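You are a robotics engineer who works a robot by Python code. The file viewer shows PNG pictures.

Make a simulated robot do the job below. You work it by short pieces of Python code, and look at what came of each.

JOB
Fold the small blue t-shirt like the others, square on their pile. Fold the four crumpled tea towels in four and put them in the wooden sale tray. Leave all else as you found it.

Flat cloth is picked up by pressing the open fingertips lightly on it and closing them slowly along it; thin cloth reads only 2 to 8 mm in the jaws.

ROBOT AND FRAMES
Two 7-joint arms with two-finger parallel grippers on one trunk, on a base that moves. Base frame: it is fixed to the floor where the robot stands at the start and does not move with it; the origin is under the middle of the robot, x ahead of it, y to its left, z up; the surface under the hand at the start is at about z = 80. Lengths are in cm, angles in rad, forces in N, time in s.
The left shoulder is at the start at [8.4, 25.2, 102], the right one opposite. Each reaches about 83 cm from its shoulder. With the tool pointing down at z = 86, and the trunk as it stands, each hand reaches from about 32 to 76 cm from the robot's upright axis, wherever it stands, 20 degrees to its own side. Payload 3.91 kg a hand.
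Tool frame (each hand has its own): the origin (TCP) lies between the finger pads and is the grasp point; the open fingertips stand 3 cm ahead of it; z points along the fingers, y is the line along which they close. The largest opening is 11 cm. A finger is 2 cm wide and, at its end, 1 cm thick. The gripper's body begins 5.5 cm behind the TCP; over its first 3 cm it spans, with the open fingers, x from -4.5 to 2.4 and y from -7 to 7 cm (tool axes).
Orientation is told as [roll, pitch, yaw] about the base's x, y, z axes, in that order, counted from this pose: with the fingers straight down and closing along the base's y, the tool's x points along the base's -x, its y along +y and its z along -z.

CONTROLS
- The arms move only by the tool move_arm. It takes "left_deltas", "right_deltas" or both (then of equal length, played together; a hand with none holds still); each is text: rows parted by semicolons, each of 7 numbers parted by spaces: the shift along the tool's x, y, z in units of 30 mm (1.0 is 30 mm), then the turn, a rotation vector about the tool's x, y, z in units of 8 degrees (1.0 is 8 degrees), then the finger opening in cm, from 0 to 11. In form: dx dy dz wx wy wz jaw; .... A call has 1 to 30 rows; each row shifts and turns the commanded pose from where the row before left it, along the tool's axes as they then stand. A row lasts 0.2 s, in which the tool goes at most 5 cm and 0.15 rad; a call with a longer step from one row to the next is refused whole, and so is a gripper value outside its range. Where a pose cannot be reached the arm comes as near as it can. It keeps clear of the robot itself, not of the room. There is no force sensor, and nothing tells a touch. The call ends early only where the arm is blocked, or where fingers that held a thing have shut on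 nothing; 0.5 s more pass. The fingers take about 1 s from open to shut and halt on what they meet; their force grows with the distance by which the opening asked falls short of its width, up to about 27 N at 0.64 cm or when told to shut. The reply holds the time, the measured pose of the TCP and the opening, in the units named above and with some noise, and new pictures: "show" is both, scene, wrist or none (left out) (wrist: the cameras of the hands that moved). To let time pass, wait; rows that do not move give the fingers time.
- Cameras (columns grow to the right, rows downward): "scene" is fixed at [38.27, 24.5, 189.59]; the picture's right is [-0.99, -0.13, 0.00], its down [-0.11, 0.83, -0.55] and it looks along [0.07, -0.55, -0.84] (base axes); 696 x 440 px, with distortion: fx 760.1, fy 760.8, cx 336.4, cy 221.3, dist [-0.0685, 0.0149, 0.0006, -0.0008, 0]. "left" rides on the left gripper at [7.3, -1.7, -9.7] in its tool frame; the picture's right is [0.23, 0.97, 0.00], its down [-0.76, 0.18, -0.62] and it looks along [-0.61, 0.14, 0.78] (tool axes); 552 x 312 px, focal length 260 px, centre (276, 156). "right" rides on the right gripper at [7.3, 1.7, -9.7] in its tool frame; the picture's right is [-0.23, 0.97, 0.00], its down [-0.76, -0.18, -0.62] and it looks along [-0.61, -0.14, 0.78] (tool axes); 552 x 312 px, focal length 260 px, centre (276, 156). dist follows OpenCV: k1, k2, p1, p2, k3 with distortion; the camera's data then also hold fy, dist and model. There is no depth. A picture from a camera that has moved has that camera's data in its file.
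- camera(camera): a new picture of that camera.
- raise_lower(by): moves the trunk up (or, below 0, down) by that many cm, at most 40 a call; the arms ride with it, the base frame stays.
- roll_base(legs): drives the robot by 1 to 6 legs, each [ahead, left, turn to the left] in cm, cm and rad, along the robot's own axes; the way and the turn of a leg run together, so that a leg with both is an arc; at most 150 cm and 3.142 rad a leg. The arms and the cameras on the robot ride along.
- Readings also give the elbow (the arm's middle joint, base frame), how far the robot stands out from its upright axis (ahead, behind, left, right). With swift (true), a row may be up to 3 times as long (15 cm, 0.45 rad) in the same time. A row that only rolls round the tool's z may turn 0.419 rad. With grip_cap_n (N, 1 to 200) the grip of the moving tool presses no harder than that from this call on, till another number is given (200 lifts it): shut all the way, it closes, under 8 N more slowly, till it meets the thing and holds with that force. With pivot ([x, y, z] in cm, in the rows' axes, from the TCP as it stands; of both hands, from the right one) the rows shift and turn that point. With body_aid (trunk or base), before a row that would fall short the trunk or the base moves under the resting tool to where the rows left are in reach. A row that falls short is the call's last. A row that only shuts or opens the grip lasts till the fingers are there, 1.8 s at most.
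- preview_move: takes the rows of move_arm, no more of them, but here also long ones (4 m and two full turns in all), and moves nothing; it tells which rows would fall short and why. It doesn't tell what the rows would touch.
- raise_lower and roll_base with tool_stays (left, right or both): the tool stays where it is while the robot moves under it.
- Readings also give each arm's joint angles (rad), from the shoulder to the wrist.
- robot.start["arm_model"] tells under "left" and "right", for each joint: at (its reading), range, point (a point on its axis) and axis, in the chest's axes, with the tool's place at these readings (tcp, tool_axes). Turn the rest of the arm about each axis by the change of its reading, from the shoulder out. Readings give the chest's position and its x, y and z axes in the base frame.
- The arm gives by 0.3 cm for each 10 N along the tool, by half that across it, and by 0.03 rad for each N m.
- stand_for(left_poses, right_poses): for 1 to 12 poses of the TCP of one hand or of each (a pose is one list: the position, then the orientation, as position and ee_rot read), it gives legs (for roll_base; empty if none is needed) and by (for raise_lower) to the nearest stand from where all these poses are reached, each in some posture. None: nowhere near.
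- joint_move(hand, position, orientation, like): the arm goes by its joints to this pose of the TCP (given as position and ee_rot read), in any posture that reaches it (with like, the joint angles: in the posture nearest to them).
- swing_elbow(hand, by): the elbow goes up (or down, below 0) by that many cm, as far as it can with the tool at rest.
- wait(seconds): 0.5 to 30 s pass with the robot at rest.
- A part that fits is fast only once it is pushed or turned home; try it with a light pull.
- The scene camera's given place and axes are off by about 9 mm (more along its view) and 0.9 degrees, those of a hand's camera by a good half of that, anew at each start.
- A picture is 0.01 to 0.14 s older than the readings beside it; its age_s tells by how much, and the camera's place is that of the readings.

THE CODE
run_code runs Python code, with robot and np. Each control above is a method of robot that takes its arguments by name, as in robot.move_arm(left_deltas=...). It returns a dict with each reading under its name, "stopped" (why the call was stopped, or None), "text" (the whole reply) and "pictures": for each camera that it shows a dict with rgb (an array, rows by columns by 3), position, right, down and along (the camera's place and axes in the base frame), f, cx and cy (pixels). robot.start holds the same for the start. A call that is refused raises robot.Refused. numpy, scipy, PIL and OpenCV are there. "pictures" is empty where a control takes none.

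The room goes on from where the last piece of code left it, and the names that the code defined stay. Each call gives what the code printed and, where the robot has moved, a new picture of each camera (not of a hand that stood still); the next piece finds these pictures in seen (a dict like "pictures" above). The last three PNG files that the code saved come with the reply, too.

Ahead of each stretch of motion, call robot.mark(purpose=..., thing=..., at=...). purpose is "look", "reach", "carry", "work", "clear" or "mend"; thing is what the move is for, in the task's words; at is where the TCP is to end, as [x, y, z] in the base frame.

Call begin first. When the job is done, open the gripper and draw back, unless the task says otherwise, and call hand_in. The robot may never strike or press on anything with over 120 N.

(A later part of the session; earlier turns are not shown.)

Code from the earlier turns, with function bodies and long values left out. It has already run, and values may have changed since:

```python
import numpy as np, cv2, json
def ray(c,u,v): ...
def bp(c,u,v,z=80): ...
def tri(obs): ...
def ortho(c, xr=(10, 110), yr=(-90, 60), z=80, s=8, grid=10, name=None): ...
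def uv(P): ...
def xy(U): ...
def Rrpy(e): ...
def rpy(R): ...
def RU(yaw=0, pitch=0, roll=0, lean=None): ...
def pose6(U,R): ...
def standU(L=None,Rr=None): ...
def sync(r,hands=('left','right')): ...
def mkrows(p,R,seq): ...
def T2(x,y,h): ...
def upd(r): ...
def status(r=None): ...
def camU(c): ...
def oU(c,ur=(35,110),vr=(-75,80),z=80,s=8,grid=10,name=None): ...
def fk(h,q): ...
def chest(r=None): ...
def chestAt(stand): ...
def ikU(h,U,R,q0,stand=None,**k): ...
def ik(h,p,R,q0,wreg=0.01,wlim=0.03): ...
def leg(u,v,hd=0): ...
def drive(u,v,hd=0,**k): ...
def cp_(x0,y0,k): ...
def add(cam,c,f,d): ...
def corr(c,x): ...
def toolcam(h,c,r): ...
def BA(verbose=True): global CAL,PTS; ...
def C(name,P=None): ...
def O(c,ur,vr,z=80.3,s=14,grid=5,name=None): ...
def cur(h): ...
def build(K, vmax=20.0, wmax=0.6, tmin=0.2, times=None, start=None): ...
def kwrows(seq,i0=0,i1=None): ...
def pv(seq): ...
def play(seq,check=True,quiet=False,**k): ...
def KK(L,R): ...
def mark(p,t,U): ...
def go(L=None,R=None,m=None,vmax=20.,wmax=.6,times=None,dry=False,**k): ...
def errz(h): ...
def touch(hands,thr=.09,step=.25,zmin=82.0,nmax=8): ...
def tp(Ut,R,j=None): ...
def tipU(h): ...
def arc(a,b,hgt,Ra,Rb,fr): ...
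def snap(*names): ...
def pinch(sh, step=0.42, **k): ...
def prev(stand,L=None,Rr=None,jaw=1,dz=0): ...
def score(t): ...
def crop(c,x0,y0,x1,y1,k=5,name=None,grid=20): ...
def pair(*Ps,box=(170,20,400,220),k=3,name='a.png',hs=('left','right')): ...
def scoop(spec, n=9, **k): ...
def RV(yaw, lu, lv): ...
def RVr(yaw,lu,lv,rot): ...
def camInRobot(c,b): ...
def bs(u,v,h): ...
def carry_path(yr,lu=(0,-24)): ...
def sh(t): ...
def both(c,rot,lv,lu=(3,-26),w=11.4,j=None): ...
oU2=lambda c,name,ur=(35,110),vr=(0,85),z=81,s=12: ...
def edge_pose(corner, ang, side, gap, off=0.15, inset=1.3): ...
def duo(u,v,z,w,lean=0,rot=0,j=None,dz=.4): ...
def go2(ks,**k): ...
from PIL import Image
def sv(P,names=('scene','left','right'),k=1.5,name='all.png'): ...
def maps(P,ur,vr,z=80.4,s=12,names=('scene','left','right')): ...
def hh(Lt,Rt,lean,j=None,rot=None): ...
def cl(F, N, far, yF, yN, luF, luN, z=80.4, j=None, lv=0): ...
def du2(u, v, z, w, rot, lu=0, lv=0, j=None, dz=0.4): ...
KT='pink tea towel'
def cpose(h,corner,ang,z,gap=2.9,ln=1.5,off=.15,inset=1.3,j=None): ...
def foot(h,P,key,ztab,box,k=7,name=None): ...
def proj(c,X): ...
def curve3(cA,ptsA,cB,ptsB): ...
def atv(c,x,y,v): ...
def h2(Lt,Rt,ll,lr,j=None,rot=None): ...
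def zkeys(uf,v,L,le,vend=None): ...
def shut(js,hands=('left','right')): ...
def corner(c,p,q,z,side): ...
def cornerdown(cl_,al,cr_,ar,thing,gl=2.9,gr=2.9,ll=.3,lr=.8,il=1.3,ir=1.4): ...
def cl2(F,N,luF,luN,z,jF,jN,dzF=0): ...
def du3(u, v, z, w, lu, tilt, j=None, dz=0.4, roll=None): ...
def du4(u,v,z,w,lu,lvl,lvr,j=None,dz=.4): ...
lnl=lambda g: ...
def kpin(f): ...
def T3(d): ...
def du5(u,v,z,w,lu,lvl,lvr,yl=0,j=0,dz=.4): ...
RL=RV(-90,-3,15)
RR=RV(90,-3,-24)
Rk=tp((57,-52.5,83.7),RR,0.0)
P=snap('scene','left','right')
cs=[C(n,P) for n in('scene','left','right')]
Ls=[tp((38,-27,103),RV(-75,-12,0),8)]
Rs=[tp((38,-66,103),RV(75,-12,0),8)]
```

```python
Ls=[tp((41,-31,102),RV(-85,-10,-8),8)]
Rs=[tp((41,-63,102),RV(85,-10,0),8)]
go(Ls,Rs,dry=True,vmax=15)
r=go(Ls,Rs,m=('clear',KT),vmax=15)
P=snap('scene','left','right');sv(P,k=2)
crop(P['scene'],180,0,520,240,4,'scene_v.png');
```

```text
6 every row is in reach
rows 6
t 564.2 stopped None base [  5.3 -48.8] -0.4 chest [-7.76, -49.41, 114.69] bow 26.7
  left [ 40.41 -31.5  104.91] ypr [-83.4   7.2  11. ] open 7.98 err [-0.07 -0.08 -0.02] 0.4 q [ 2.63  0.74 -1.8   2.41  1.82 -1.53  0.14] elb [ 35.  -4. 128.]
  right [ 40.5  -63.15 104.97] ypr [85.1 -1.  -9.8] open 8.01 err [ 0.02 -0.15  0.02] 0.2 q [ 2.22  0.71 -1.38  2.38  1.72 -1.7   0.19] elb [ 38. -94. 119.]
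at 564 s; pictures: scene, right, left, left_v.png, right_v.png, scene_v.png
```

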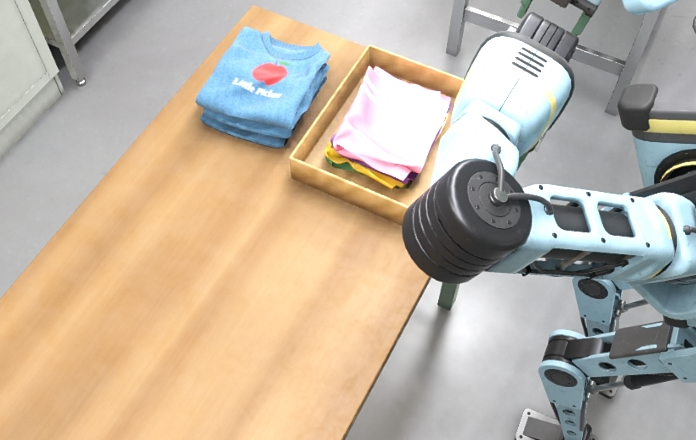

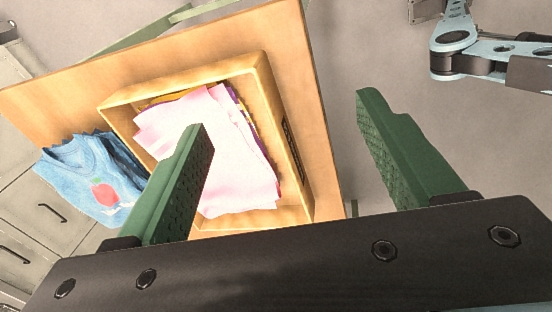

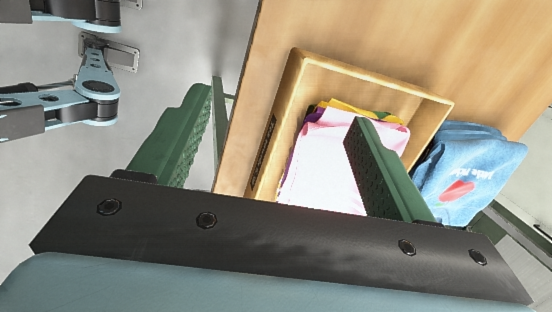

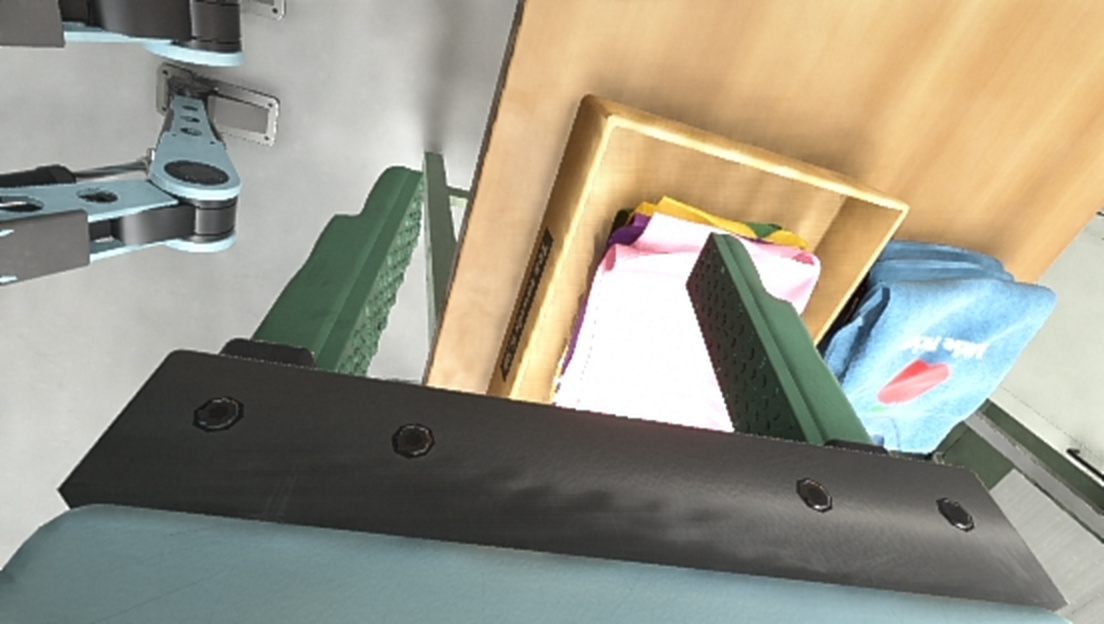

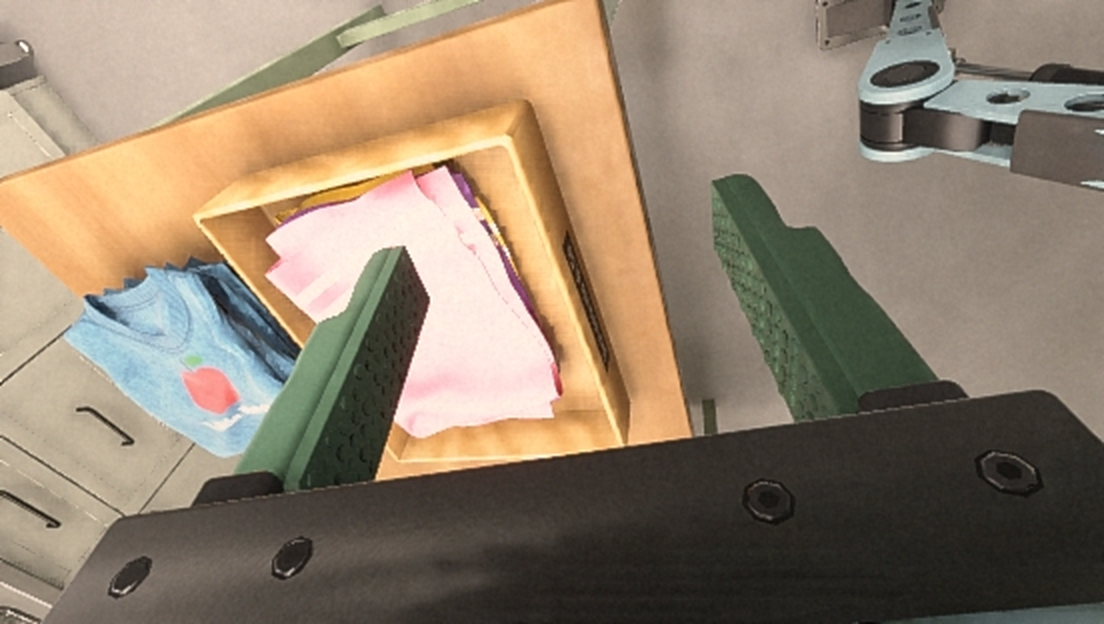

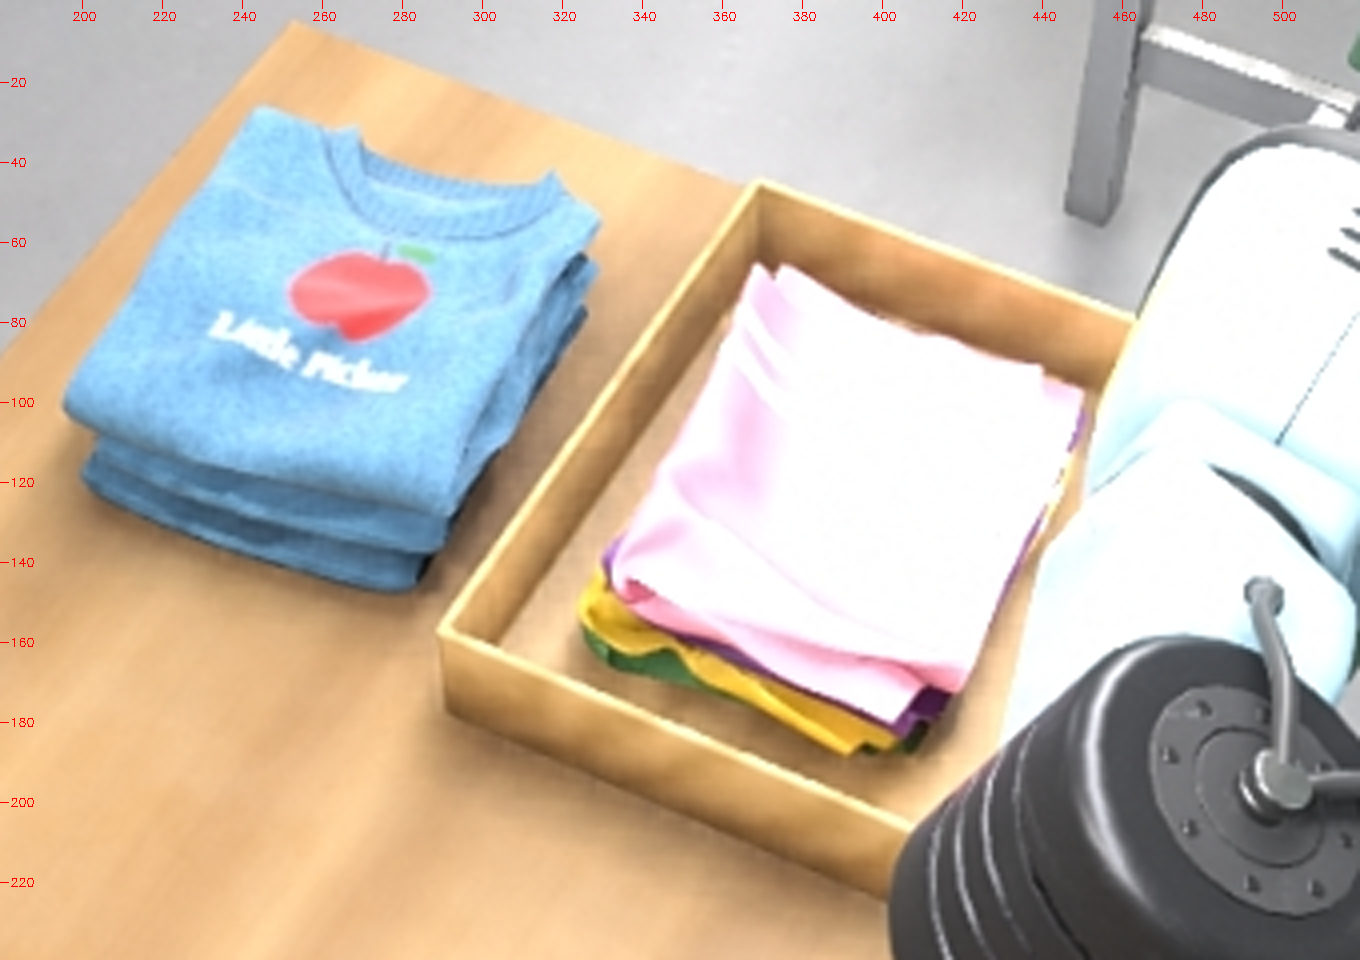

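```python
S0=robot.start['pictures']['scene']
a=S0['rgb'];b=P['scene']['rgb']
Image.fromarray(np.vstack([a,b])).resize((1044,1320),Image.LANCZOS).save('cmp.png')
im=np.hstack([crop(S0,180,0,500,240,2),crop(P['scene'],180,0,500,240,2)]);Image.fromarray(im).save('cmp2.png')
```

```text
at 564 s; pictures: cmp.png, cmp2.png
```

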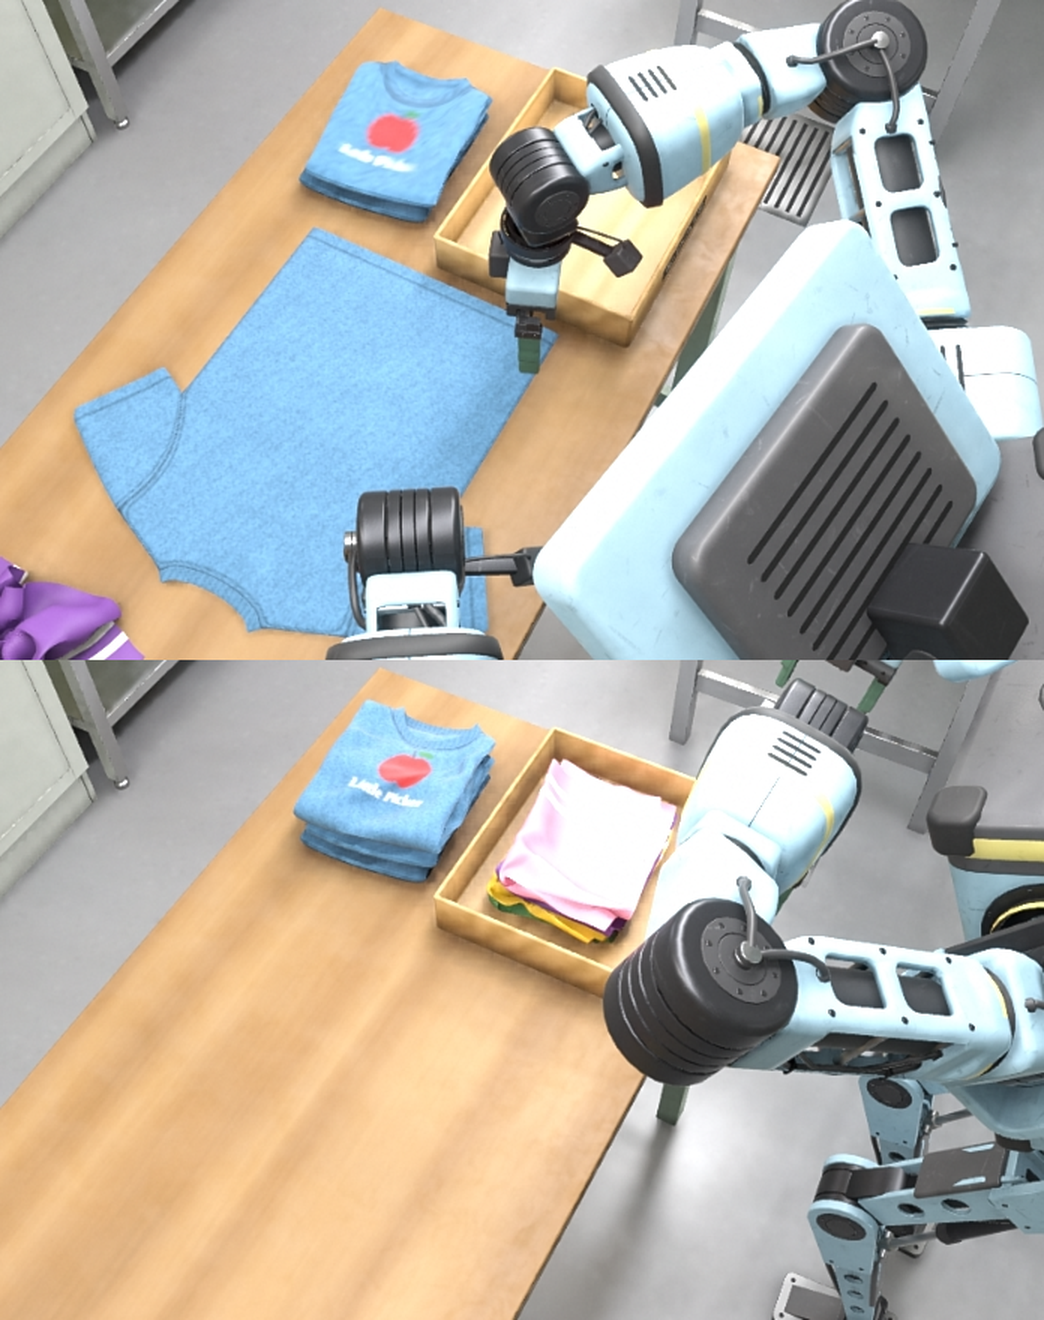

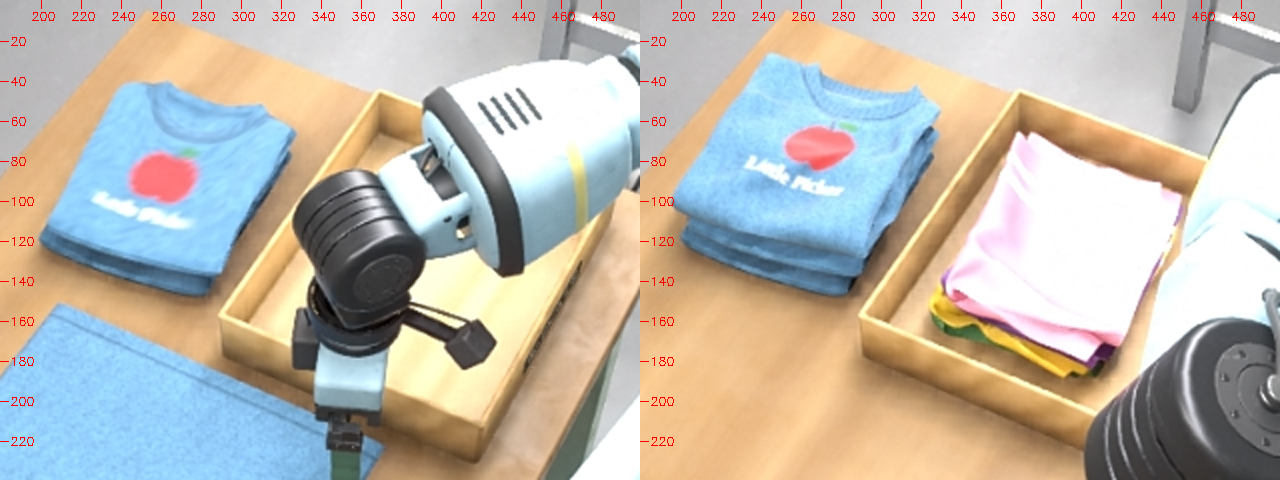

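Request:
hand_in()

```text
Handed in.
```

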